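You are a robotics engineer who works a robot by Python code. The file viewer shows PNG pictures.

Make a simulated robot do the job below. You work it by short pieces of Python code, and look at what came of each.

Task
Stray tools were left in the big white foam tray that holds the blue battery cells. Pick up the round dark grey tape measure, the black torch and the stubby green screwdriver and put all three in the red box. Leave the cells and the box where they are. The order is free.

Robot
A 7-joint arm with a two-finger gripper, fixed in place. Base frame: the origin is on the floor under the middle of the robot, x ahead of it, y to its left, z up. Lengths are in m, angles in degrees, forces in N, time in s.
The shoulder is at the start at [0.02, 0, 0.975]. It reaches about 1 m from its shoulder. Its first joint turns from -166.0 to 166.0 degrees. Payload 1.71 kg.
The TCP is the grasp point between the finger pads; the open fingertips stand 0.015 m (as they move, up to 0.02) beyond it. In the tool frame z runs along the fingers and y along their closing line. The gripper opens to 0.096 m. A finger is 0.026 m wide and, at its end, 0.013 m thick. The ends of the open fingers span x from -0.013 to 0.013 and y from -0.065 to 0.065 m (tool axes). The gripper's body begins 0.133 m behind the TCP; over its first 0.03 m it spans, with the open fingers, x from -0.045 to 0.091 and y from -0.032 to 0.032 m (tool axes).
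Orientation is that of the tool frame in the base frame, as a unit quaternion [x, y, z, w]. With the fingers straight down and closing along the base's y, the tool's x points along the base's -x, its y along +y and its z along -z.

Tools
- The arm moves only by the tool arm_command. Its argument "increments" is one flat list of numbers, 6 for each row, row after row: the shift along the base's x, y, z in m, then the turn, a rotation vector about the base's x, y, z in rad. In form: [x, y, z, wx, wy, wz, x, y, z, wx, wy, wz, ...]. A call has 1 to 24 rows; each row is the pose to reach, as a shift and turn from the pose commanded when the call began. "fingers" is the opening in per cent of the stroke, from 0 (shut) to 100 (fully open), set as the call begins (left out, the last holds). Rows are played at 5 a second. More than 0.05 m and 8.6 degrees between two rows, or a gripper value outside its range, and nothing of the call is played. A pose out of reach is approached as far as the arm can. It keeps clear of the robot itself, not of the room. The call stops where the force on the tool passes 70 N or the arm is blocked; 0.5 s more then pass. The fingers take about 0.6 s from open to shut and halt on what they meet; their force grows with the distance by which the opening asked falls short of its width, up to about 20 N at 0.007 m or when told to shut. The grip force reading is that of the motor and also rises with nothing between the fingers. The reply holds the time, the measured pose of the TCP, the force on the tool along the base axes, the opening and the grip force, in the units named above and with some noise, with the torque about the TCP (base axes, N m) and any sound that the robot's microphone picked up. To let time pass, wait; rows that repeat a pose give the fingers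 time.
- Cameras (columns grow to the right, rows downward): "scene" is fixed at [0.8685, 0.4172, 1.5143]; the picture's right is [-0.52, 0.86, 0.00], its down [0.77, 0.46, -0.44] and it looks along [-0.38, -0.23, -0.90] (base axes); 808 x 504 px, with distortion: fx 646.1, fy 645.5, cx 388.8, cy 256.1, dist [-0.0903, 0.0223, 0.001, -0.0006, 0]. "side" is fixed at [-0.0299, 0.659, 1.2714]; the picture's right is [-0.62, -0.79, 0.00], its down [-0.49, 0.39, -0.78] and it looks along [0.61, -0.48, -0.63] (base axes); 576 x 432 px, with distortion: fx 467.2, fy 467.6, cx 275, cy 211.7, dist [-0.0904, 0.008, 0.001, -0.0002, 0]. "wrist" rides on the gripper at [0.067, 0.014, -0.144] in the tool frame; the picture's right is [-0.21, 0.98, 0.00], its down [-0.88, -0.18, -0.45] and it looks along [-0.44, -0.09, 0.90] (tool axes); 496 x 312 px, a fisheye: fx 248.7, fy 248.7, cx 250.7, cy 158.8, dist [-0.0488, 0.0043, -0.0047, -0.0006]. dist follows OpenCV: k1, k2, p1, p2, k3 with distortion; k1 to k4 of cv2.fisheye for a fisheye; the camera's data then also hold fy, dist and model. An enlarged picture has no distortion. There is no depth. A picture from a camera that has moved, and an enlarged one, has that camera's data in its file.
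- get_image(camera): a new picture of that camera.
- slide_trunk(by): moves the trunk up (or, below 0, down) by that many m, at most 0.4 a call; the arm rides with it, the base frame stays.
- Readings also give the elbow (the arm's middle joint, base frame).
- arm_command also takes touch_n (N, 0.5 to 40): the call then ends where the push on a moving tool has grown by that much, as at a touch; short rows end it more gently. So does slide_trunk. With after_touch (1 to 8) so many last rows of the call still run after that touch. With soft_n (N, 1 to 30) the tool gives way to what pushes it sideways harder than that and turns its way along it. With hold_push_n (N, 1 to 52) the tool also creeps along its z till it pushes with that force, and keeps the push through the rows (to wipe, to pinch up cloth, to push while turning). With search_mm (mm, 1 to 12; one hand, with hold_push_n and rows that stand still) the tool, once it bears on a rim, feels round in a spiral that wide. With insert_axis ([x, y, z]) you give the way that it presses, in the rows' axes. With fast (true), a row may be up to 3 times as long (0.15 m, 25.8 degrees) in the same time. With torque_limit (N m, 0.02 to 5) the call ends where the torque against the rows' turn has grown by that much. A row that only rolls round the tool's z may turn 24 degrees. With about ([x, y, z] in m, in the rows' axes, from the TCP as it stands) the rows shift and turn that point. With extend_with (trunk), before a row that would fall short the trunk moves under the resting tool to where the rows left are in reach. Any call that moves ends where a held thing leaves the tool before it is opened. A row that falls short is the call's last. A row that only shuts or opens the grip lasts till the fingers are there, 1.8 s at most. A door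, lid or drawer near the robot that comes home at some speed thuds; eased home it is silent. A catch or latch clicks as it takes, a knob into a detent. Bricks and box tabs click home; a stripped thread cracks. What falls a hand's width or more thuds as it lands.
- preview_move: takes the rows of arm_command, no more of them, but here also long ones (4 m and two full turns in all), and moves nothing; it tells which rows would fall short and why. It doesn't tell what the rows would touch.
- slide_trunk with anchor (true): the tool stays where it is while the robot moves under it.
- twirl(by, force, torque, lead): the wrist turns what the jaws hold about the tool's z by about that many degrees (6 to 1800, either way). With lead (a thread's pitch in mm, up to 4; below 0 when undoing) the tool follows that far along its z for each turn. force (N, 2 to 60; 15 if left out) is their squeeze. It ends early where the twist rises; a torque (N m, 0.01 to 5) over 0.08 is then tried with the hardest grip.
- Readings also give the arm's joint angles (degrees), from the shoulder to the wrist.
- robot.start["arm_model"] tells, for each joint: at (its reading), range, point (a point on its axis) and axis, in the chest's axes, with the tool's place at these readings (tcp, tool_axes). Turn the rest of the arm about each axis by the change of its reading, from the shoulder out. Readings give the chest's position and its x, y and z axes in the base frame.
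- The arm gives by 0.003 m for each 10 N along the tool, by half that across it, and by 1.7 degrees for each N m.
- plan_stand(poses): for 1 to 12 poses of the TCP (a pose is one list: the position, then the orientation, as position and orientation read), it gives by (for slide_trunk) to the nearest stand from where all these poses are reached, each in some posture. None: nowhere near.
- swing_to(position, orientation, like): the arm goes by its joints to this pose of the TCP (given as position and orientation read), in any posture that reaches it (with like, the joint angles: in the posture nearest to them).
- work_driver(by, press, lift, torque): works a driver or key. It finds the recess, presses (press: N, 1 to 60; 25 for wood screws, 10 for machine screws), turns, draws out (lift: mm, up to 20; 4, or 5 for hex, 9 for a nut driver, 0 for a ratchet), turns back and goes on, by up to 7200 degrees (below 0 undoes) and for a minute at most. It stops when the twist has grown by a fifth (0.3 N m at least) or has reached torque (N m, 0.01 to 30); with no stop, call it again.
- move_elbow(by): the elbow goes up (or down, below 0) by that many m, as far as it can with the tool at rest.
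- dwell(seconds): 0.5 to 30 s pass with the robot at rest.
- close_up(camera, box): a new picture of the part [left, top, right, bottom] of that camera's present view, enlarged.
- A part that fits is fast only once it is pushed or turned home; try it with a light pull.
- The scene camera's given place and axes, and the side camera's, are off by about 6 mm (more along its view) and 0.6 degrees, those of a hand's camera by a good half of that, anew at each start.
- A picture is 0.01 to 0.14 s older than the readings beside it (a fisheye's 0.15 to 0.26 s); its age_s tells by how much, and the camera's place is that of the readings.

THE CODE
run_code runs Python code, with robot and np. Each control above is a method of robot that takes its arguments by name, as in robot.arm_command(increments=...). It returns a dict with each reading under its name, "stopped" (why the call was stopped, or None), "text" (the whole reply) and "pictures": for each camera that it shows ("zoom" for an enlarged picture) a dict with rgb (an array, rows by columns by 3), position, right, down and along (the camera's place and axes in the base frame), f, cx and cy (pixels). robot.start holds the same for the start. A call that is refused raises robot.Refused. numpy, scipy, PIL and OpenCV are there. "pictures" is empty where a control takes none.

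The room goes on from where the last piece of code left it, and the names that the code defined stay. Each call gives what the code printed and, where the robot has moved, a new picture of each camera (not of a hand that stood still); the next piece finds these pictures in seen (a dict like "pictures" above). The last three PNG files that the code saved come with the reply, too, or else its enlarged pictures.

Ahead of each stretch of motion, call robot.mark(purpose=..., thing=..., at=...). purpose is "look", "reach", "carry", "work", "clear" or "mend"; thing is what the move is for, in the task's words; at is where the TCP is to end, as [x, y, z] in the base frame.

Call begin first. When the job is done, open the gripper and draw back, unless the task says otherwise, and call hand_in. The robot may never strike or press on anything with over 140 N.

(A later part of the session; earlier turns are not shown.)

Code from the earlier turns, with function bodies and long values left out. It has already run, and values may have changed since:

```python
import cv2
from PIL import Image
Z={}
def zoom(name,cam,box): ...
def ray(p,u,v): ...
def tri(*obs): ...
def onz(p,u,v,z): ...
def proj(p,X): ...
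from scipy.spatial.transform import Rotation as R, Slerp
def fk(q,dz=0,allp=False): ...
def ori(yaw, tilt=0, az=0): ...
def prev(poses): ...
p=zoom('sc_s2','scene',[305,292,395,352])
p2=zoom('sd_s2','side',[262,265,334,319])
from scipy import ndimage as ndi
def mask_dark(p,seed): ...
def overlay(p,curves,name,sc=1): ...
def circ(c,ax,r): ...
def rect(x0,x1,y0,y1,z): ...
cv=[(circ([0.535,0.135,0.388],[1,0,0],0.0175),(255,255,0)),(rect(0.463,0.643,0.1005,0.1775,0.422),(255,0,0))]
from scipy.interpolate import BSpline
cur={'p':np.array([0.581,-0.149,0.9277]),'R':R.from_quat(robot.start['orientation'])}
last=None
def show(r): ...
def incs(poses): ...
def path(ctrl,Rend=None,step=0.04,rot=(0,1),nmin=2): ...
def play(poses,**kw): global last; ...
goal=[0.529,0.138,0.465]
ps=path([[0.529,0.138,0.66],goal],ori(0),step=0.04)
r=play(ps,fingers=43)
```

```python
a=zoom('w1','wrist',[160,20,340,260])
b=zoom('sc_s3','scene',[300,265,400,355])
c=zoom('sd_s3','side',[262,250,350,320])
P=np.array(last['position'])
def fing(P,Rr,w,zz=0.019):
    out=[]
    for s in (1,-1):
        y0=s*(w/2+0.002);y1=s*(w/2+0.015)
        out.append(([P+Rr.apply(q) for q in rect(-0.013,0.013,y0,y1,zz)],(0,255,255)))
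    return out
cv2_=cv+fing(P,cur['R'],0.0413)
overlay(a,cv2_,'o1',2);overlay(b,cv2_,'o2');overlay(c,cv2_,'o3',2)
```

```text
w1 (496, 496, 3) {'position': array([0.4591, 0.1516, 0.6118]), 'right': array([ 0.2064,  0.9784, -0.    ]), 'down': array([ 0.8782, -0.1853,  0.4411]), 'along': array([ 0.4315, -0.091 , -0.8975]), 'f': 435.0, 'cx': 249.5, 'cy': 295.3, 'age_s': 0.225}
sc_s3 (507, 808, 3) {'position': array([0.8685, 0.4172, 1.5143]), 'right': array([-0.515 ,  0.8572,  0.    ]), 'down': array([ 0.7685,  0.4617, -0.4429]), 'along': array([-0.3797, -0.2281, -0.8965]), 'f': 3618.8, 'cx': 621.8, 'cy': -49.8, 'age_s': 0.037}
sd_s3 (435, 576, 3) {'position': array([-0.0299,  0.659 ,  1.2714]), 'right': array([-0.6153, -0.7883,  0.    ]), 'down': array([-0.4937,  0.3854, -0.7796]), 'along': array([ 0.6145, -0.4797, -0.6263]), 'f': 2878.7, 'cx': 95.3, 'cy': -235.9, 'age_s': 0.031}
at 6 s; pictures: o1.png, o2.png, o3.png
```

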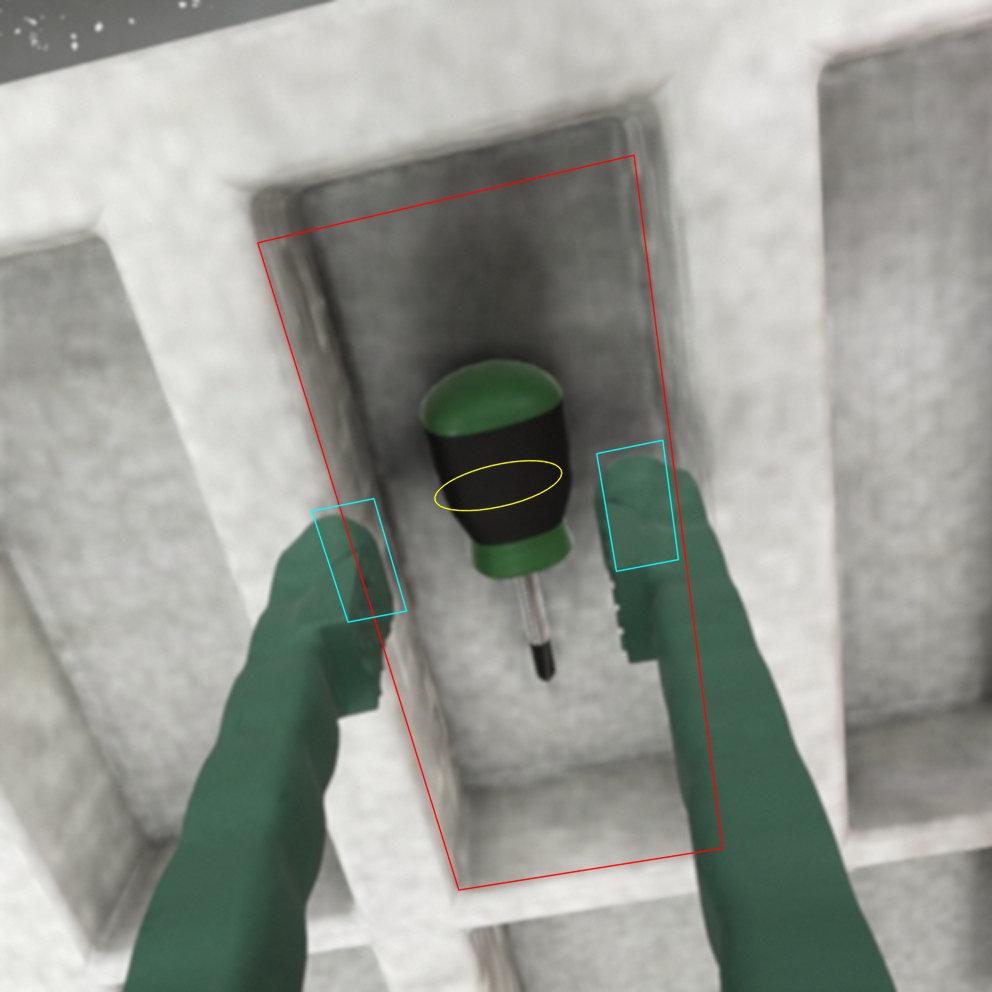

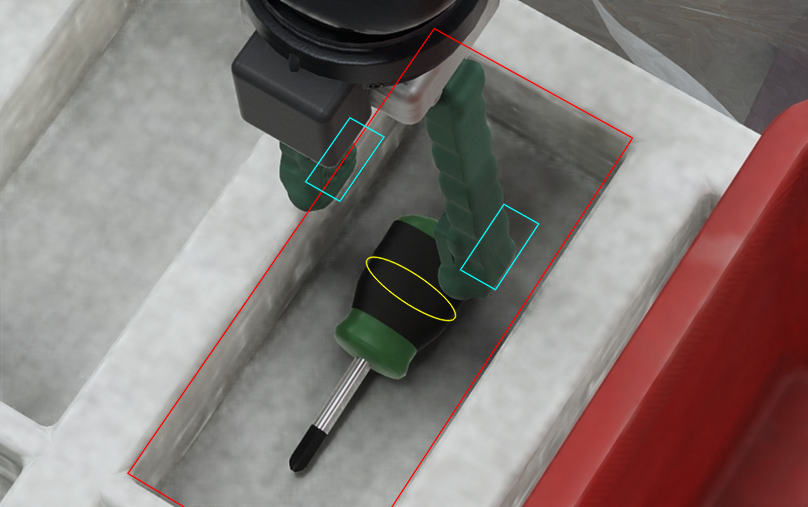

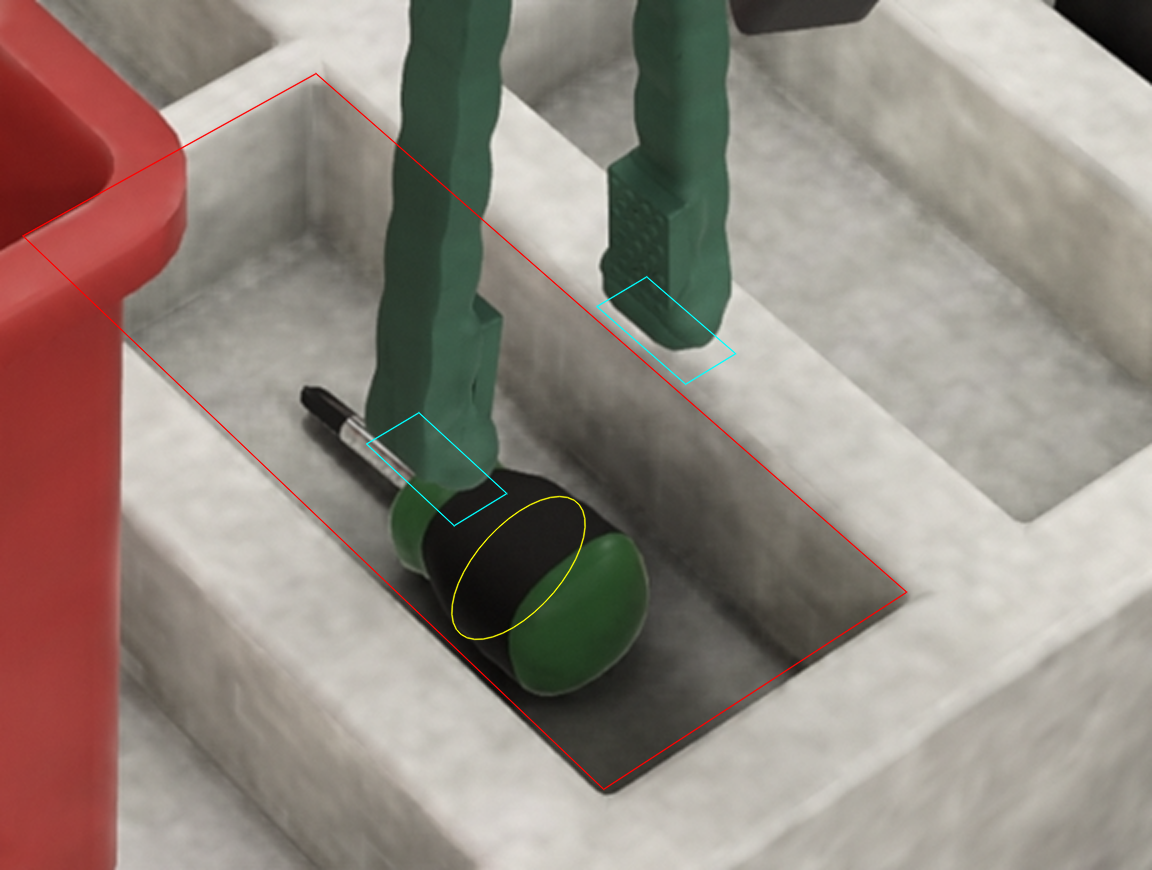

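```python
from scipy.optimize import least_squares
h=lambda u,v:((u+0.5)/2-0.5,(v+0.5)/2-0.5)
P1=np.array(last['position']);R1=R.from_quat(last['orientation'])
P0=np.array(robot.start['position']);Rs=R.from_quat(robot.start['orientation'])
def camof(n): return 0 if n.startswith('sc') or n=='g1' else 1 if n.startswith('sd') or n=='g2' else 2
world={
 'a':[('sc_tape',421,22),('sd_tape',481,266),('w0a',47,185)],
 'b':[('sc_tape',585,114),('sd_tape',360,345),('w0a',141,163)],
 'c':[('sc_tape',133,388),('sd_tape',195,67),('w0a',83,402)],
 'd':[('sc_tape',300,490),('sd_tape',79,128),('w0a',165,384)],
 's-+':[('sc_screw',610,79),('sd_screw',337,371),('w0a',408,97),('w1',*h(660,92))],
 's+-':[('sc_screw',158,376),('sd_screw',205,32),('w0a',312,352),('w1',*h(458,890))],
 's--':[('sd_screw',478,279),('w0a',306,123),('w1',*h(250,192)),('sc_box',125,22)],
 's++':[('sc_screw',339,487),('w0a',399,335)],
 'tip':[('sc_s2',240,480),('sd_s2',177,132),('w0a',331,299),('w1',*h(546,680))],
 'sh':[('sc_s2',277,417),('sd_s2',205,156),('w1',*h(541,644))],
 'boxa':[('sc_box',265,58),('sd_box',486,148)],
 'boxb':[('sc_box',69,367),('sd_box',365,36)],
 'boxc':[('sc_box',723,312),('sd_box',167,324)],
}
# (pose, feature, sign x, sign y, picture, u, v, sigma)
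tool=[(1,0,1,-1,'sd_s3',*h(669,214),1.5),(1,0,-1,-1,'sd_s3',*h(609,168),1.5),(1,0,1,1,'sd_s3',*h(501,316),1.5),
      (1,0,1,-1,'w1',*h(378,708),1.5),(1,0,1,1,'w1',*h(630,663),1.5),
      (1,1,0,1,'sc_s3',477,258,4),(1,1,0,-1,'sc_s3',318,170,4),(1,1,0,1,'sd_s3',*h(433,430),3),(1,1,0,-1,'sd_s3',*h(666,288),3),(1,1,0,1,'w1',*h(650,520),6),(1,1,0,-1,'w1',*h(338,578),6),
      (0,2,1,-1,'g2',351,177,1.5),(0,2,-1,-1,'g2',321,168,1.5),(0,2,1,1,'g2',231,216,1.5),(0,2,1,-1,'g1',348,190,2),(0,2,-1,-1,'g1',309,224,2)]
def adj(p,x):
    q=dict(p);B=np.stack([p['right'],p['down'],p['along']],1)
    q['position']=np.array(p['position'])+B@x[:3]
    B2=B@R.from_rotvec(x[3:6]).as_matrix();q['right'],q['down'],q['along']=B2.T
    return q
def solve():
    global CAL,W
    names=list(world)
    x0=np.r_[np.zeros(18),[0.009,0.02,-0.015,0,0.029,0.012,0.009,0.044,-0.015],np.concatenate([tri(*[(Z[n],u,v) for n,u,v in world[k]])[0] for k in names])]
    def res(x):
        out=[]
        for c in range(3):
            s=1 if c<2 else 0.55
            out+=list(x[6*c:6*c+3]/(np.array([0.004,0.004,0.007])*s))+list(x[6*c+3:6*c+6]/(np.radians(0.4)*s))
        A={n:adj(Z[n],x[6*camof(n):6*camof(n)+6]) for n in Z}
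        for i,k in enumerate(names):
            for n,u,v in world[k]:
                sg=(1.5 if k in('tip','sh') else 2.5) if camof(n)<2 else (1.2 if n=='w0a' or k in('tip','sh') else 2.5)
                out+=list((proj(A[n],x[27+3*i:30+3*i])[0]-[u,v])/sg)
        for ps_,f,sx,sy,n,u,v,sg in tool:
            Pp,Rr=[(P0,Rs),(P1,R1)][ps_]
            out+=list((proj(A[n],Pp+Rr.apply(x[18+3*f:21+3*f]*[sx,sy,1]))[0]-[u,v])/sg)
        out.append(x[21]*1000)
        return np.array(out)
    s=least_squares(res,x0,x_scale=0.01,loss='soft_l1')
    CAL=s.x[:18].reshape(3,6);W={k:s.x[27+3*i:30+3*i] for i,k in enumerate(names)}
    print('rms',np.sqrt(np.mean(s.fun**2)),np.abs(s.fun).max());print(CAL);print(s.x[18:27])
    for k in W: print(k,W[k])
solve()
def C(n): return adj(Z[n],CAL[camof(n)])
print('handle',tri((C('sc_s2'),415,205),(C('sd_s2'),316,247),(C('w1'),*h(502,470))))
print('cap ring',tri((C('sc_s2'),454,145),(C('sd_s2'),352,277),(C('w1'),*h(494,412))))
```

```text
rms 2.464997340557094 17.625778573160005
[[-0.0003 -0.0005 -0.0065  0.0085  0.0048 -0.0092]
 [-0.0005 -0.0068  0.0023 -0.0042  0.0021  0.0006]
 [-0.003  -0.0011  0.0033 -0.001   0.0111 -0.0005]]
[ 0.0057  0.019  -0.0302 -0.      0.0294  0.0047  0.0086  0.0414 -0.0263]
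a [ 0.4567 -0.1096  0.433 ]
b [ 0.457  -0.0318  0.4329]
c [ 0.6355 -0.1089  0.4302]
d [ 0.6355 -0.0317  0.4322]
s-+ [0.4557 0.1805 0.4326]
s+- [0.6342 0.1037 0.4307]
s-- [0.4565 0.103  0.4299]
s++ [0.6352 0.1807 0.4329]
tip [0.5972 0.1376 0.3906]
sh [0.5819 0.1377 0.3939]
boxa [0.4954 0.2636 0.6144]
boxb [0.7641 0.2636 0.6116]
boxc [0.4962 0.6319 0.6151]
handle (array([0.5271, 0.1382, 0.4008]), [0.0004, 0.0012, 0.0009])
cap ring (array([0.5112, 0.1386, 0.4026]), [0.0005, 0.0006, 0.0004])
at 6 s; pictures: none, as the robot has not moved
```

```python
for k in world:
    print(k,[(n,np.round(proj(C(n),W[k])[0]-[u,v],1).tolist()) for n,u,v in world[k]])
F=np.array([0.0057,0.019,-0.0302,0,0.0294,0.0047,0.0086,0.0414,-0.0263]).reshape(3,3)
for ps_,f,sx,sy,n,u,v,sg in tool:
    Pp,Rr=[(P0,Rs),(P1,R1)][ps_]
    print(ps_,f,sx,sy,n,np.round(proj(C(n),Pp+Rr.apply(F[f]*[sx,sy,1]))[0]-[u,v],1))
print(R1.inv().apply(Z['w1']['position']-P1),Rs.inv().apply(Z['w0a']['position']-P0))
for i in range(3):
    r=robot.get_image(camera='wrist');print(r['text'],r['pictures']['wrist']['position'])
```

```text
a [('sc_tape', [-0.1, 0.3]), ('sd_tape', [-1.2, -0.4]), ('w0a', [-0.4, -0.5])]
b [('sc_tape', [1.0, 1.9]), ('sd_tape', [0.2, -1.7]), ('w0a', [-0.6, -0.5])]
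c [('sc_tape', [-1.0, 0.4]), ('sd_tape', [0.9, 0.2]), ('w0a', [0.6, -0.3])]
d [('sc_tape', [0.2, -0.5]), ('sd_tape', [1.0, 0.9]), ('w0a', [0.3, 0.9])]
s-+ [('sc_screw', [0.7, -0.8]), ('sd_screw', [2.0, 0.6]), ('w0a', [-0.2, -0.2]), ('w1', [1.8, 4.7])]
s+- [('sc_screw', [-0.6, -2.0]), ('sd_screw', [-0.6, 6.6]), ('w0a', [-0.3, 0.3]), ('w1', [1.8, 2.7])]
s-- [('sd_screw', [2.2, 1.6]), ('w0a', [0.8, -0.4]), ('w1', [-0.5, 5.4]), ('sc_box', [-0.7, 1.2])]
s++ [('sc_screw', [0.9, -0.4]), ('w0a', [-0.2, 0.5])]
tip [('sc_s2', [-0.9, -0.7]), ('sd_s2', [-0.1, 2.4]), ('w0a', [0.0, -0.0]), ('w1', [2.2, 1.5])]
sh [('sc_s2', [0.2, 0.5]), ('sd_s2', [2.1, -0.2]), ('w1', [0.5, 0.2])]
boxa [('sc_box', [0.2, 0.3]), ('sd_box', [0.5, -0.2])]
boxb [('sc_box', [-0.1, -0.2]), ('sd_box', [-0.4, 0.1])]
boxc [('sc_box', [0.4, 0.3]), ('sd_box', [0.7, -0.1])]
1 0 1 -1 sd_s3 [-9.3 -5.9]
1 0 -1 -1 sd_s3 [0.6 0.1]
1 0 1 1 sd_s3 [ -2.1 -11.2]
1 0 1 -1 w1 [ -1.9 -25.5]
1 0 1 1 w1 [ -1.9 -26.4]
1 1 0 1 sc_s3 [3.2 1.4]
1 1 0 -1 sc_s3 [ 5.7 -0.2]
1 1 0 1 sd_s3 [-2.1  0.1]
1 1 0 -1 sd_s3 [-2.   0.7]
1 1 0 1 w1 [5.1 9.1]
1 1 0 -1 w1 [6.6 9.7]
0 2 1 -1 g2 [-0.2  0.6]
0 2 -1 -1 g2 [0.3 0.1]
0 2 1 1 g2 [ 0.4 -0.5]
0 2 1 -1 g1 [-0.2 -0.2]
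0 2 -1 -1 g1 [-0.2  0.6]
[ 0.0674  0.015  -0.1458] [ 0.0684  0.0132 -0.1452]
taken [0.4591 0.1516 0.6118]
taken [0.4591 0.1516 0.6118]
taken [0.4591 0.1516 0.6118]
at 6 s; pictures: none, as the robot has not moved
```

```python
tool[3]=(1,0,-1,-1,'w1',*h(378,708),1.5);tool[4]=(1,0,-1,1,'w1',*h(630,663),1.5)
world['s+-'][1]=('sd_s3',*h(316,82))
solve()
print('handle',tri((C('sc_s2'),415,205),(C('sd_s2'),316,247),(C('w1'),*h(502,470))))
print('cap ring',tri((C('sc_s2'),454,145),(C('sd_s2'),352,277),(C('w1'),*h(494,412))))
print('floor',tri((C('sd_s3'),*h(314,237)),(C('w1'),*h(468,785))),tri((C('sc_screw'),437,35),(C('w1'),*h(302,193))))
```

```text
rms 0.47185873918321947 2.17240176480817
[[-0.0009  0.0003 -0.0062  0.0084  0.0061 -0.0094]
 [ 0.0005 -0.001   0.0029 -0.0004  0.0006  0.0008]
 [-0.0004  0.0007  0.0033  0.0019  0.0083 -0.0004]]
[ 0.0083  0.0206 -0.0255  0.      0.0296  0.0066  0.0086  0.0416 -0.0245]
a [ 0.4567 -0.1084  0.4322]
b [ 0.457  -0.0305  0.4322]
c [ 0.6356 -0.1077  0.4296]
d [ 0.6357 -0.0305  0.4315]
s-+ [0.4559 0.1822 0.4321]
s+- [0.6347 0.1053 0.4298]
s-- [0.4567 0.1046 0.4292]
s++ [0.6355 0.1819 0.4324]
tip [0.5974 0.1388 0.3905]
sh [0.5822 0.1391 0.3938]
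boxa [0.495  0.2643 0.6122]
boxb [0.7642 0.2643 0.6099]
boxc [0.4956 0.6331 0.6126]
handle (array([0.5276, 0.1396, 0.4007]), [0.0006, 0.0008, 0.0009])
cap ring (array([0.5117, 0.14  , 0.4023]), [0.0008, 0.001, 0.0014])
floor (array([0.6338, 0.1064, 0.3857]), [0.0003, 0.0003]) (array([0.4577, 0.1061, 0.3863]), [0.0002, 0.0002])
at 6 s; pictures: none, as the robot has not moved
```

```python
cur['p']=np.array([0.5258,0.1372,0.4662])
robot.mark(purpose='reach',thing='stubby green screwdriver',at=[0.523,0.143,0.406])
r=play(path([[0.523,0.143,0.460],[0.523,0.143,0.45],[0.523,0.143,0.406]],step=0.01),touch_n=4)
a=zoom('w2','wrist',[160,40,340,240])
b=zoom('sc_s4','scene',[300,275,400,355])
c=zoom('sd_s4','side',[262,255,350,322])
```

```text
{'stopped': None, 'time_s': 9.5, 'position': [0.5238, 0.1416, 0.407], 'orientation': [-0.001, 1.0, 0.0, -0.002], 'ft_force': [-0.5, 0.2, -0.6], 'grip_width': 0.0413, 'grasp_force': 0.0, 'joint angles': [-18.6, 75.3, -3.4, 91.4, 13.8, 13.1, 4.2], 'elbow': [0.4013, 0.1236, 0.9939], 'trunk travel left (down, up)': [-0.005, 0.38]}
w2 (496, 496, 3) {'position': array([0.457 , 0.1568, 0.5522]), 'right': array([ 0.2049,  0.9788, -0.0012]), 'down': array([ 0.8793, -0.1835,  0.4396]), 'along': array([ 0.4301, -0.091 , -0.8982]), 'f': 540.3, 'cx': 249.7, 'cy': 301.1, 'age_s': 0.193}
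sc_s4 (507, 808, 3) {'position': array([0.8685, 0.4172, 1.5143]), 'right': array([-0.515 ,  0.8572,  0.    ]), 'down': array([ 0.7685,  0.4617, -0.4429]), 'along': array([-0.3797, -0.2281, -0.8965]), 'f': 4069.3, 'cx': 648.9, 'cy': -119.0, 'age_s': 0.038}
sd_s4 (435, 576, 3) {'position': array([-0.0299,  0.659 ,  1.2714]), 'right': array([-0.6153, -0.7883,  0.    ]), 'down': array([-0.4937,  0.3854, -0.7796]), 'along': array([ 0.6145, -0.4797, -0.6263]), 'f': 3004.2, 'cx': 86.9, 'cy': -278.3, 'age_s': 0.032}
at 10 s; pictures: scene, wrist, side, w2.png, sc_s4.png, sd_s4.png
```

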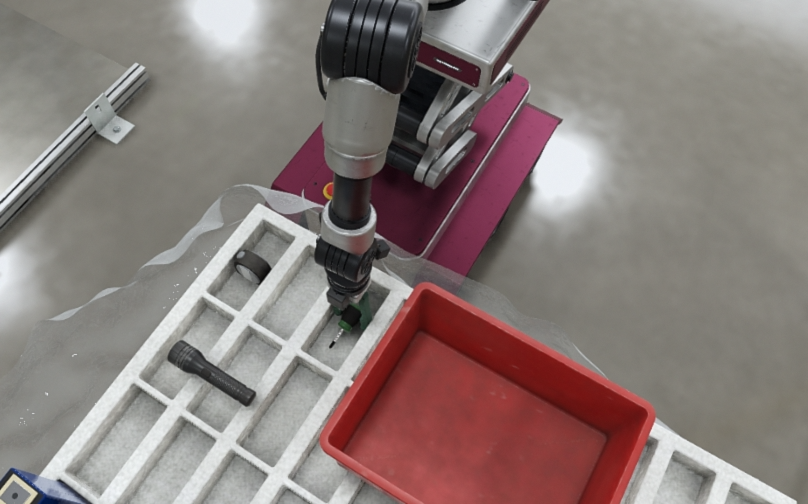

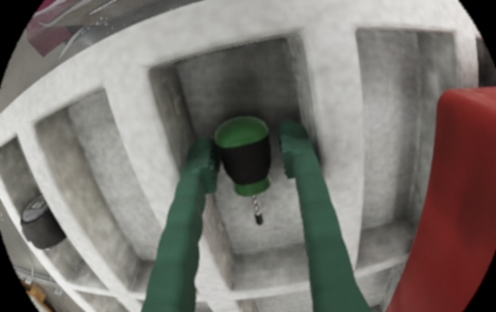

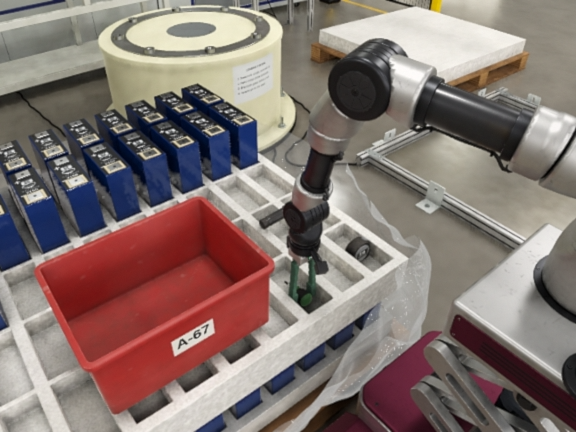

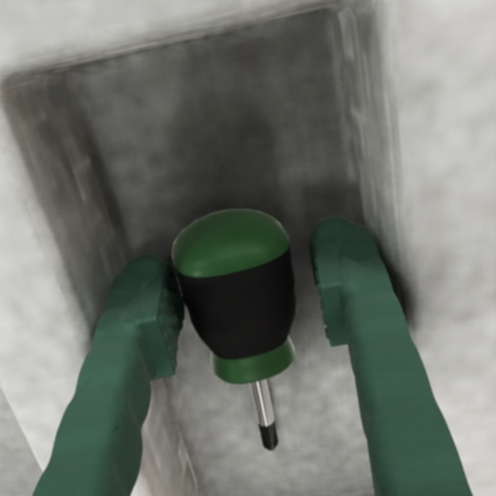

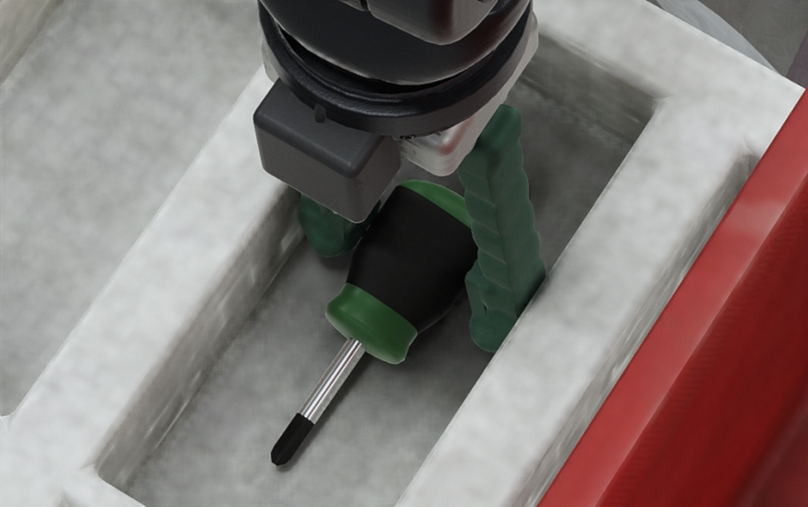

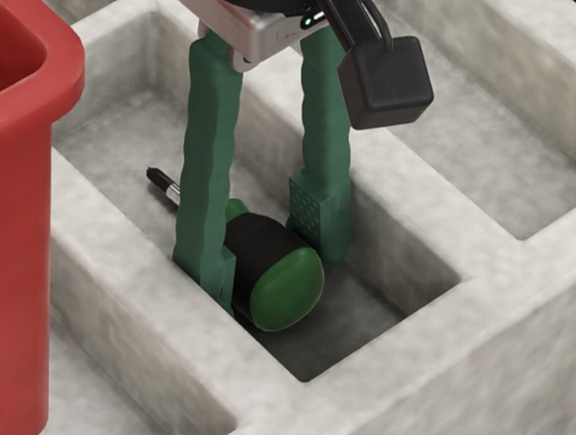

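```python
r=play([(cur['p'],cur['R'])],fingers=0)
if 0.028<r['grip_width']<0.038:
    robot.mark(purpose='carry',thing='stubby green screwdriver',at=[0.57,0.36,0.46])
    ps=path([[0.523,0.143,0.55],[0.523,0.143,0.695],[0.57,0.36,0.695],[0.57,0.36,0.60],[0.57,0.36,0.485]],ori(-90),step=0.04,rot=(0.12,0.75))
    print(len(ps),prev(ps));print(np.array([p for p,_ in ps]))
    r=play(ps)
    zoom('w3','wrist',[160,40,340,240]);zoom('sc_b1','scene',[400,290,560,420])
```

```text
{'stopped': None, 'time_s': 10.2, 'position': [0.5269, 0.1428, 0.4062], 'orientation': [-0.001, 1.0, 0.003, 0.001], 'ft_force': [-0.5, 0.3, 0.3], 'grip_width': 0.0358, 'grasp_force': 20.1, 'joint angles': [-18.2, 75.2, -3.0, 91.7, 13.8, 12.4, 3.9], 'elbow': [0.4012, 0.1211, 0.9916], 'trunk travel left (down, up)': [-0.005, 0.38]}
23 every row is in reach
[[0.523  0.143  0.4165]
 [0.523  0.143  0.4375]
 [0.523  0.143  0.469 ]
 [0.523  0.143  0.5006]
 [0.523  0.143  0.5321]
 [0.523  0.143  0.5636]
 [0.523  0.143  0.5951]
 [0.523  0.1431 0.6267]
 [0.5248 0.1511 0.6568]
 [0.5295 0.1729 0.6786]
 [0.5357 0.2015 0.6899]
 [0.5423 0.232  0.6944]
 [0.5489 0.2628 0.6949]
 [0.5556 0.2935 0.6928]
 [0.5621 0.3237 0.6866]
 [0.5679 0.3504 0.6715]
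 [0.57   0.36   0.6426]
 [0.57   0.36   0.6111]
 [0.57   0.36   0.5796]
 [0.57   0.36   0.548 ]
 [0.57   0.36   0.5165]
 [0.57   0.36   0.4955]
 [0.57   0.36   0.485 ]]
{'stopped': None, 'time_s': 15.5, 'position': [0.5721, 0.3616, 0.486], 'orientation': [0.708, 0.707, -0.001, 0.002], 'ft_force': [0.1, -0.7, -0.6], 'grip_width': 0.0353, 'grasp_force': 20.5, 'joint angles': [-47.6, 79.8, -28.5, 62.9, 39.9, 45.4, 102.1], 'elbow': [0.3045, 0.2847, 0.9639], 'trunk travel left (down, up)': [-0.005, 0.38]}
w3 (496, 496, 3) {'position': array([0.5843, 0.4297, 0.629 ]), 'right': array([ 0.9783, -0.2072,  0.0012]), 'down': array([-0.1857, -0.8742,  0.4487]), 'along': array([-0.092 , -0.4392, -0.8936]), 'f': 540.3, 'cx': 249.7, 'cy': 301.1, 'age_s': 0.2}
sc_b1 (507, 808, 3) {'position': array([0.8685, 0.4172, 1.5143]), 'right': array([-0.515 ,  0.8572,  0.    ]), 'down': array([ 0.7685,  0.4617, -0.4429]), 'along': array([-0.3797, -0.2281, -0.8965]), 'f': 2478.3, 'cx': 49.9, 'cy': -130.1, 'age_s': 0.045}
at 16 s; pictures: scene, wrist, side, w3.png, sc_b1.png
```

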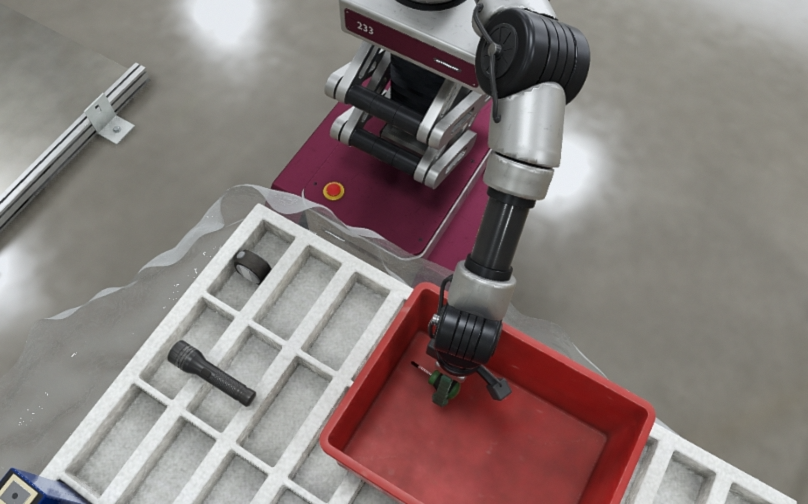

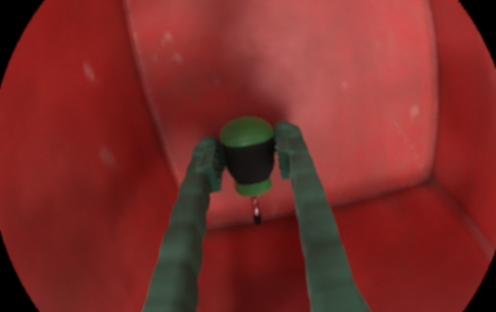

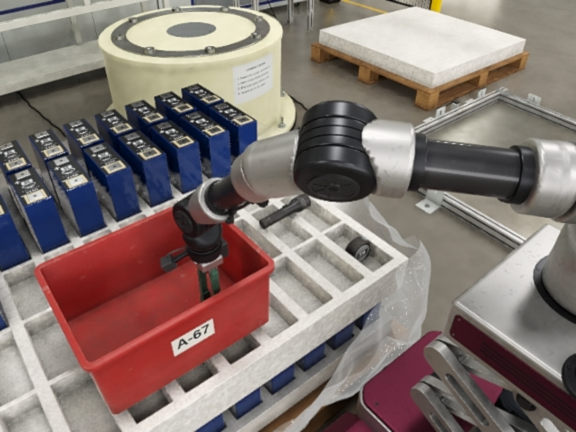

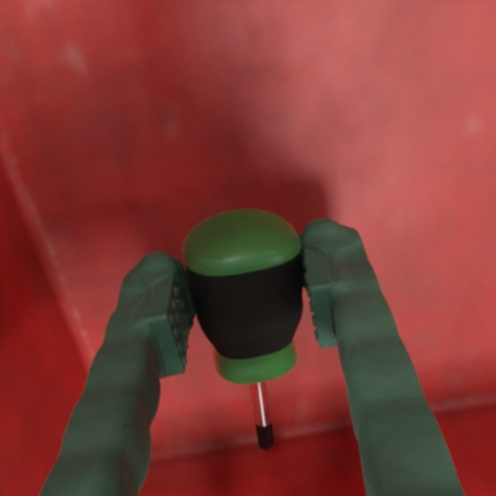

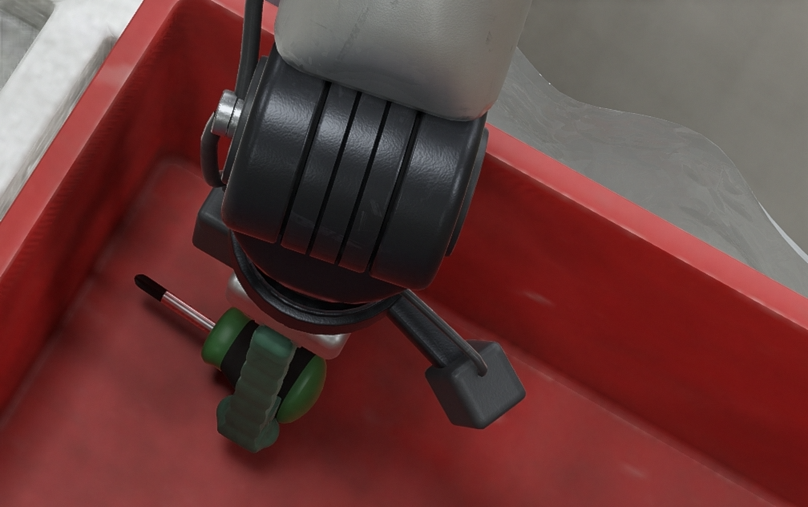

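```python
r=play(path([[0.57,0.36,0.450]],step=0.005),touch_n=3)
print(r['text'])
print('tape label face',tri((C('sd_tape'),301,238),(C('w0a'),110,271)))
print('button',tri((C('sc_tape'),309,200),(C('sd_tape'),311,153),(C('w0a'),85,297)))
cv=[(circ([0.531,-0.069,0.419],[1,0,0],0.035),(255,255,0)),(circ([0.563,-0.069,0.419],[1,0,0],0.035),(0,255,255))]
overlay(C('sc_tape'),cv,'o1');overlay(C('sd_tape'),cv,'o2',2);overlay(C('w0a'),cv,'o3',2)
```

```text
{'stopped': "stopped in row 8: the force on the tool changed by as much as was asked; the commanded pose now lies on the row's line, as far along as the tool got", 'time_s': 17.6, 'position': [0.5708, 0.3593, 0.4602], 'orientation': [0.708, 0.707, -0.001, 0.002], 'ft_force': [0.5, 0.2, -0.7], 'grip_width': 0.0353, 'grasp_force': 19.5, 'joint angles': [-47.0, 82.6, -27.9, 61.0, 40.1, 44.3, 102.3], 'elbow': [0.3089, 0.2823, 0.9439], 'trunk travel left (down, up)': [-0.005, 0.381]}
time_s: 17.6
position: [0.5708, 0.3593, 0.4602]
orientation: [0.708, 0.707, -0.001, 0.002]
ft_force: [0.5, 0.2, -0.7]
moment: [0.0, -0.01, 0.02]
grip_width: 0.0353
grasp_force: 19.5
joint angles: [-47.0, 82.6, -27.9, 61.0, 40.1, 44.3, 102.3]
elbow: [0.3089, 0.2823, 0.9439]
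joints allow a turn about the tool's z of: [80.0, -320.0]
trunk travel left (down, up): [-0.005, 0.381]
chest position: [0.0154, 0.0009, 0.9257]
chest axes: [[0.9999, -0.0001, -0.0168], [0.0001, 1.0, -0.0001], [0.0168, 0.0001, 0.9999]]
stopped in row 8: the force on the tool changed by as much as was asked; the commanded pose now lies on the row's line, as far along as the tool got
tape label face (array([ 0.5286, -0.067 ,  0.4205]), [0.0028, 0.0028])
button (array([ 0.5457, -0.0919,  0.446 ]), [0.0006, 0.0005, 0.0006])
at 18 s; pictures: scene, wrist, side, o1.png, o2.png, o3.png
```

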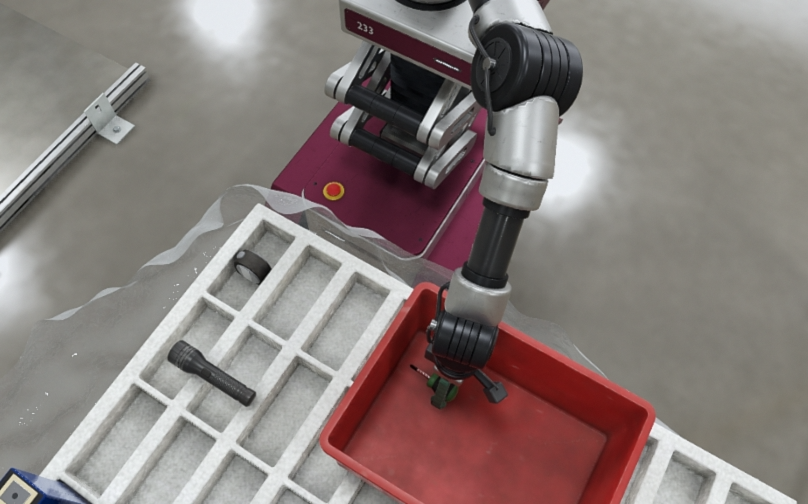

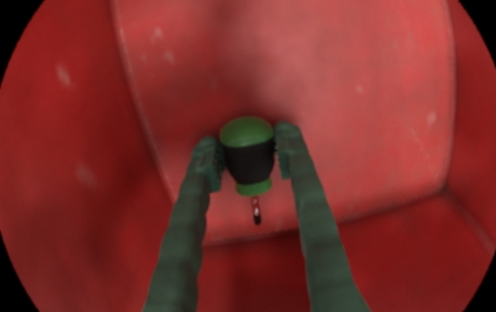

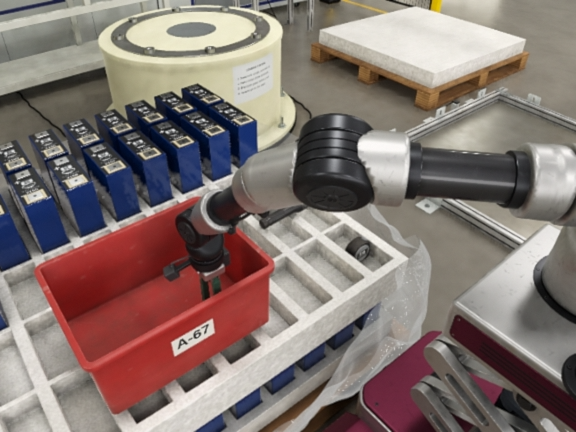

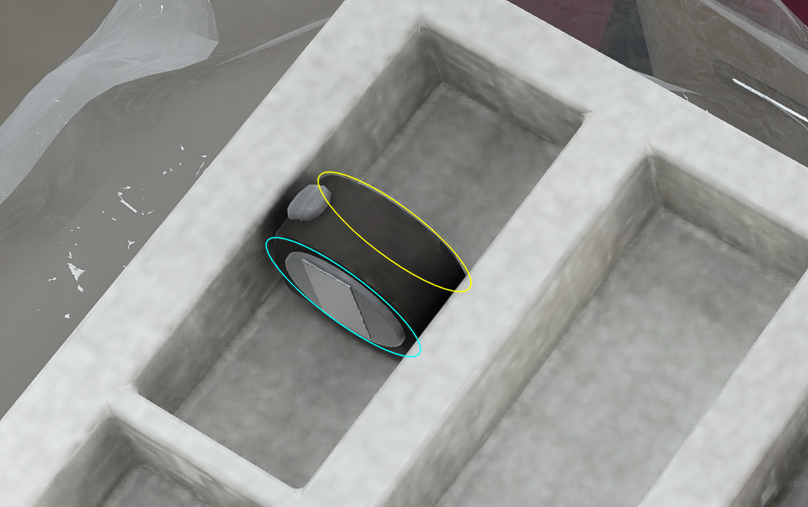

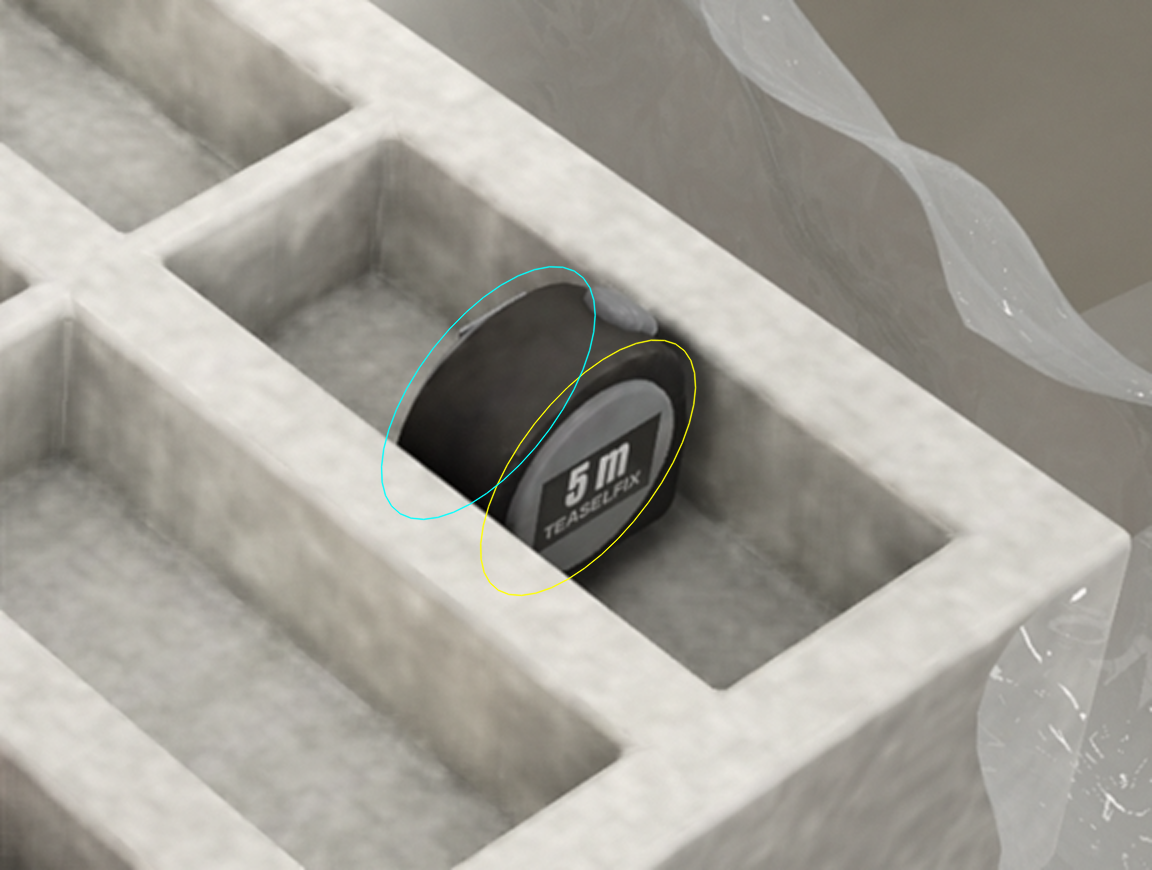

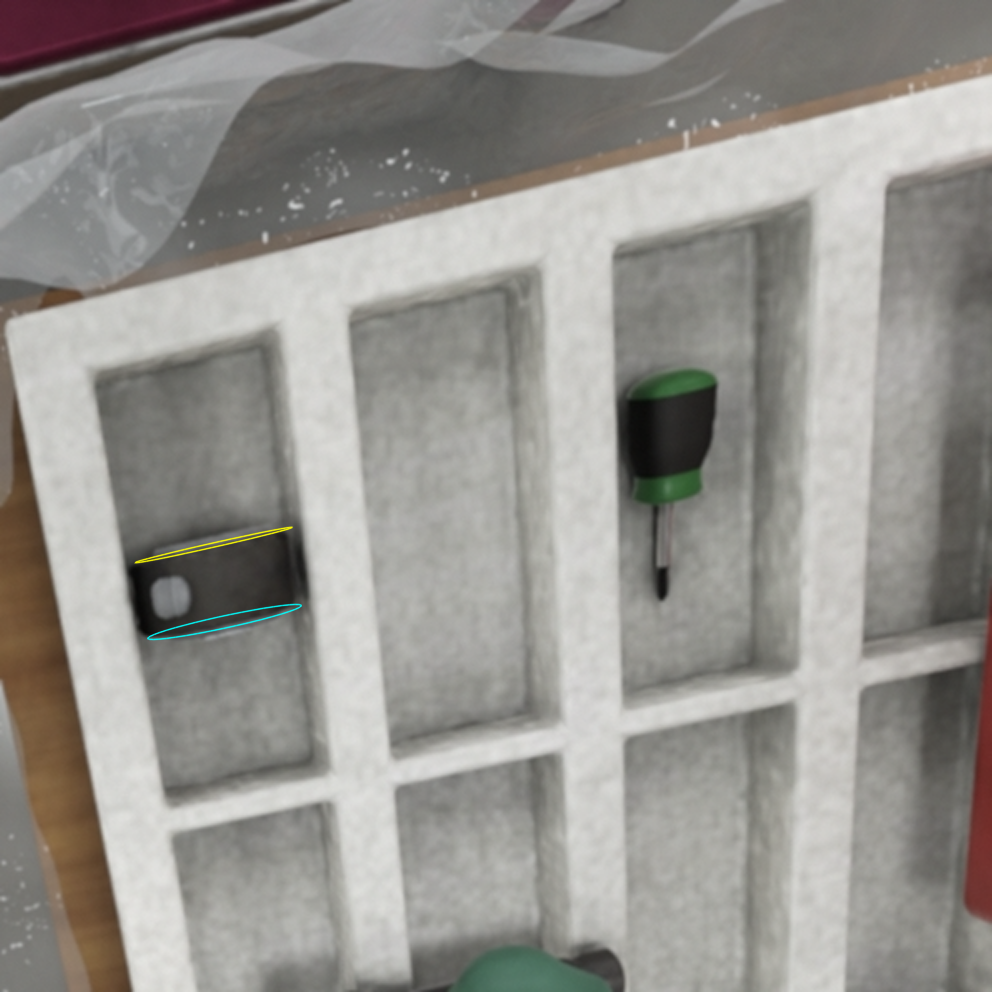

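```python
cur['R']=ori(-90)
x0,y0=cur['p'][:2]
robot.mark(purpose='clear',thing='stubby green screwdriver',at=[0.57,0.36,0.64])
r=play([(cur['p'],cur['R'])],fingers=66)
G=[0.547,-0.070,0.415]
ps=path([[x0,y0,0.58],[x0,y0,0.69],[0.555,0.12,0.69],[G[0],G[1],0.63],[G[0],G[1],0.48],G],ori(-90),step=0.047)
print(len(ps));print(np.array([p for p,_ in ps]))
k=next(i for i,(p,_) in enumerate(ps) if p[2]>0.62)+1
r=play(ps[:k])
if not r['stopped']:
    robot.mark(purpose='reach',thing='round dark grey tape measure',at=G)
    r=play(ps[k:])
zoom('w4','wrist',[140,40,360,260]);zoom('sd_t2','side',[310,205,410,280]);zoom('sc_b2','scene',[380,320,520,430])
```

```text
{'stopped': None, 'time_s': 18.1, 'position': [0.5716, 0.3604, 0.4605], 'orientation': [0.708, 0.707, -0.002, 0.002], 'ft_force': [0.7, -1.1, 0.3], 'grip_width': 0.0632, 'grasp_force': 0.0, 'joint angles': [-46.9, 82.8, -27.9, 60.4, 40.0, 44.7, 102.6], 'elbow': [0.3097, 0.2797, 0.9417], 'trunk travel left (down, up)': [-0.005, 0.381]}
20
[[ 0.5708  0.3593  0.4756]
 [ 0.5708  0.3593  0.5064]
 [ 0.5708  0.3593  0.5526]
 [ 0.5708  0.3593  0.5988]
 [ 0.5707  0.3582  0.6449]
 [ 0.5687  0.3276  0.677 ]
 [ 0.5658  0.2829  0.6878]
 [ 0.5627  0.2369  0.69  ]
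 [ 0.5598  0.1908  0.6887]
 [ 0.557   0.1449  0.6849]
 [ 0.5545  0.0992  0.6782]
 [ 0.5523  0.0542  0.6684]
 [ 0.5504  0.0101  0.6548]
 [ 0.5487 -0.0305  0.633 ]
 [ 0.5474 -0.0603  0.5983]
 [ 0.547  -0.07    0.5536]
 [ 0.547  -0.07    0.5074]
 [ 0.547  -0.07    0.4612]
 [ 0.547  -0.07    0.4304]
 [ 0.547  -0.07    0.415 ]]
{'stopped': None, 'time_s': 19.7, 'position': [0.5705, 0.3602, 0.6451], 'orientation': [0.708, 0.707, -0.001, 0.001], 'ft_force': [-0.1, 0.6, -0.6], 'grip_width': 0.0632, 'grasp_force': 0.1, 'joint angles': [-50.5, 62.7, -31.8, 72.2, 34.5, 53.8, 102.8], 'elbow': [0.2724, 0.2715, 1.0812], 'trunk travel left (down, up)': [-0.005, 0.381]}
{'stopped': None, 'time_s': 23.2, 'position': [0.5473, -0.0681, 0.4155], 'orientation': [0.707, 0.707, -0.003, 0.001], 'ft_force': [0.4, 0.1, 0.0], 'grip_width': 0.0632, 'grasp_force': 0.2, 'joint angles': [-2.5, 75.4, -13.6, 90.9, 45.1, 18.4, 45.6], 'elbow': [0.4179, 0.0107, 0.9904], 'trunk travel left (down, up)': [-0.005, 0.381]}
w4 (496, 496, 3) {'position': array([ 0.5607, -0.0002,  0.5601]), 'right': array([ 0.9786, -0.2059, -0.0011]), 'down': array([-0.1834, -0.8739,  0.4501]), 'along': array([-0.0936, -0.4403, -0.893 ]), 'f': 465.4, 'cx': 249.6, 'cy': 271.1, 'age_s': 0.218}
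sd_t2 (435, 576, 3) {'position': array([-0.0299,  0.659 ,  1.2714]), 'right': array([-0.6153, -0.7883,  0.    ]), 'down': array([-0.4937,  0.3854, -0.7796]), 'along': array([ 0.6145, -0.4797, -0.6263]), 'f': 2656.6, 'cx': -199.4, 'cy': 41.1, 'age_s': 0.024}
sc_b2 (507, 808, 3) {'position': array([0.8685, 0.4172, 1.5143]), 'right': array([-0.515 ,  0.8572,  0.    ]), 'down': array([ 0.7685,  0.4617, -0.4429]), 'along': array([-0.3797, -0.2281, -0.8965]), 'f': 2930.4, 'cx': 123.1, 'cy': -290.4, 'age_s': 0.03}
at 23 s; pictures: scene, wrist, side, w4.png, sd_t2.png, sc_b2.png
```

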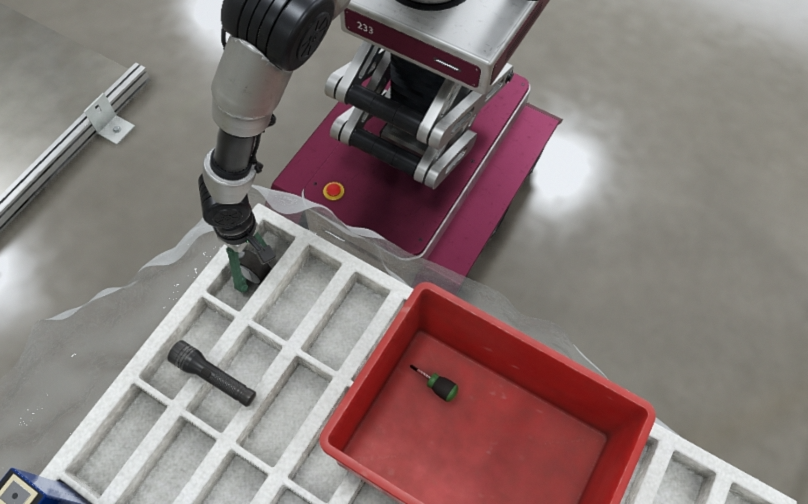

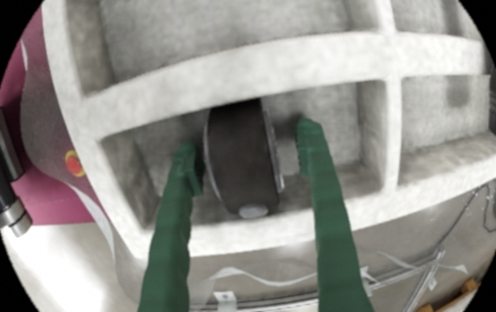

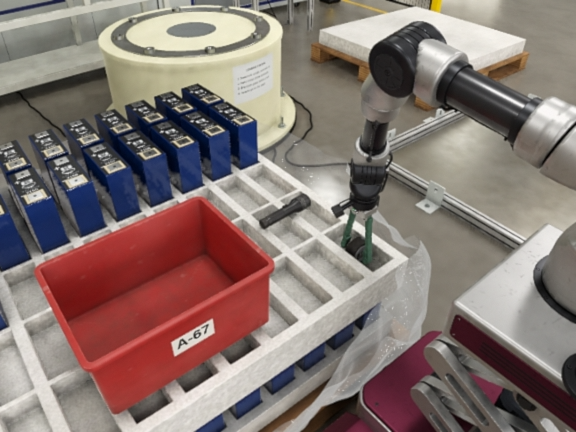

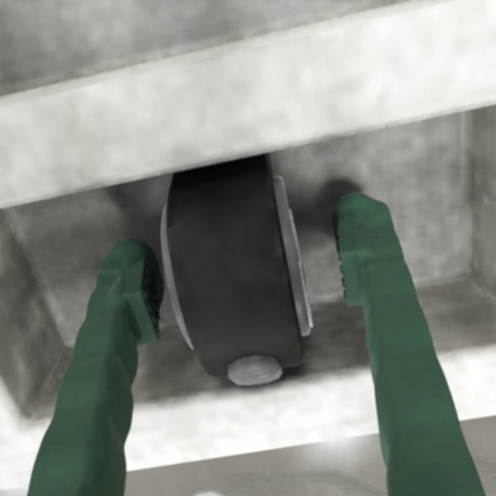

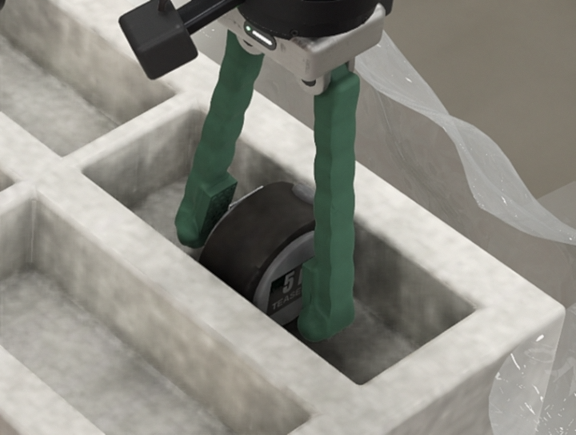

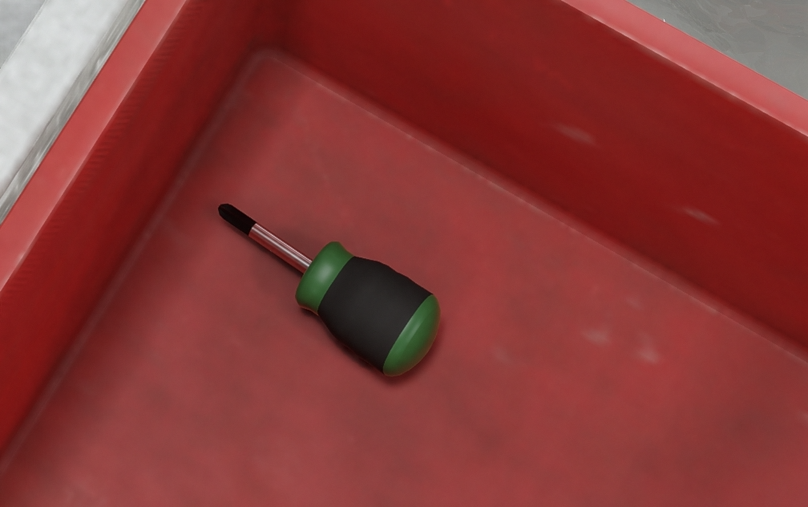

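```python
r=play([(cur['p'],cur['R'])],fingers=0)
if 0.028<r['grip_width']<0.05:
    T=[0.567,0.447,0.467]
    robot.mark(purpose='carry',thing='round dark grey tape measure',at=T)
    ps=path([[G[0],G[1],0.47],[G[0],G[1],0.62],[0.555,0.16,0.70],[T[0],T[1],0.70],[T[0],T[1],0.56],[T[0],T[1],0.477]],ori(-90),step=0.045)
    t=prev(ps);print(len(ps),t);print(np.array([p for p,_ in ps]))
    if 'every row' in t:
        r=play(ps)
        if not r['stopped']: r=play(path([[T[0],T[1],0.458]],step=0.005),touch_n=3.5)
    zoom('w5','wrist',[140,40,360,260]);zoom('sc_b3','scene',[400,320,580,450])
```

```text
{'stopped': None, 'time_s': 23.7, 'position': [0.5476, -0.0683, 0.4157], 'orientation': [0.706, 0.708, 0.0, 0.003], 'ft_force': [-0.2, -0.1, -0.8], 'grip_width': 0.032, 'grasp_force': 19.9, 'joint angles': [-2.1, 75.3, -13.1, 91.2, 45.2, 17.8, 45.1], 'elbow': [0.42, 0.0064, 0.9944], 'trunk travel left (down, up)': [-0.005, 0.381]}
22 every row is in reach
[[ 0.547  -0.07    0.43  ]
 [ 0.547  -0.07    0.4599]
 [ 0.547  -0.07    0.5048]
 [ 0.547  -0.0699  0.5496]
 [ 0.5475 -0.0567  0.592 ]
 [ 0.5485 -0.026   0.6244]
 [ 0.5499  0.0127  0.647 ]
 [ 0.5513  0.0545  0.6632]
 [ 0.5529  0.0975  0.6758]
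 [ 0.5545  0.1413  0.6855]
 [ 0.5562  0.1856  0.6926]
 [ 0.558   0.2302  0.6972]
 [ 0.5598  0.275   0.6996]
 [ 0.5617  0.3198  0.6998]
 [ 0.5635  0.3644  0.6959]
 [ 0.5654  0.4076  0.6841]
 [ 0.5668  0.4411  0.6556]
 [ 0.567   0.447   0.6116]
 [ 0.567   0.447   0.5668]
 [ 0.567   0.447   0.5219]
 [ 0.567   0.447   0.492 ]
 [ 0.567   0.447   0.477 ]]
{'stopped': None, 'time_s': 28.6, 'position': [0.5659, 0.4474, 0.4779], 'orientation': [0.707, 0.708, -0.003, 0.0], 'ft_force': [-0.3, 0.5, -2.5], 'grip_width': 0.032, 'grasp_force': 20.4, 'joint angles': [-49.0, 88.7, -29.0, 40.1, 34.7, 56.6, 117.4], 'elbow': [0.2983, 0.2899, 0.9023], 'trunk travel left (down, up)': [-0.005, 0.381]}
{'stopped': "stopped in row 4: the force on the tool changed by as much as was asked; the commanded pose now lies on the row's line, as far along as the tool got", 'time_s': 30.0, 'position': [0.5679, 0.4474, 0.4692], 'orientation': [0.706, 0.708, -0.004, 0.001], 'ft_force': [-1.0, 0.9, -2.1], 'grip_width': 0.032, 'grasp_force': 19.8, 'joint angles': [-48.6, 90.0, -29.0, 38.1, 34.5, 56.9, 118.0], 'elbow': [0.3024, 0.2926, 0.89], 'trunk travel left (down, up)': [-0.005, 0.38]}
w5 (496, 496, 3) {'position': array([0.5815, 0.5168, 0.6134]), 'right': array([ 0.9788, -0.2049, -0.0049]), 'down': array([-0.1805, -0.8735,  0.4523]), 'along': array([-0.097 , -0.4418, -0.8919]), 'f': 465.4, 'cx': 249.6, 'cy': 271.1, 'age_s': 0.216}
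sc_b3 (507, 808, 3) {'position': array([0.8685, 0.4172, 1.5143]), 'right': array([-0.515 ,  0.8572,  0.    ]), 'down': array([ 0.7685,  0.4617, -0.4429]), 'along': array([-0.3797, -0.2281, -0.8965]), 'f': 2460.3, 'cx': 12.5, 'cy': -243.9, 'age_s': 0.028}
at 30 s; pictures: scene, wrist, side, w5.png, sc_b3.png
```

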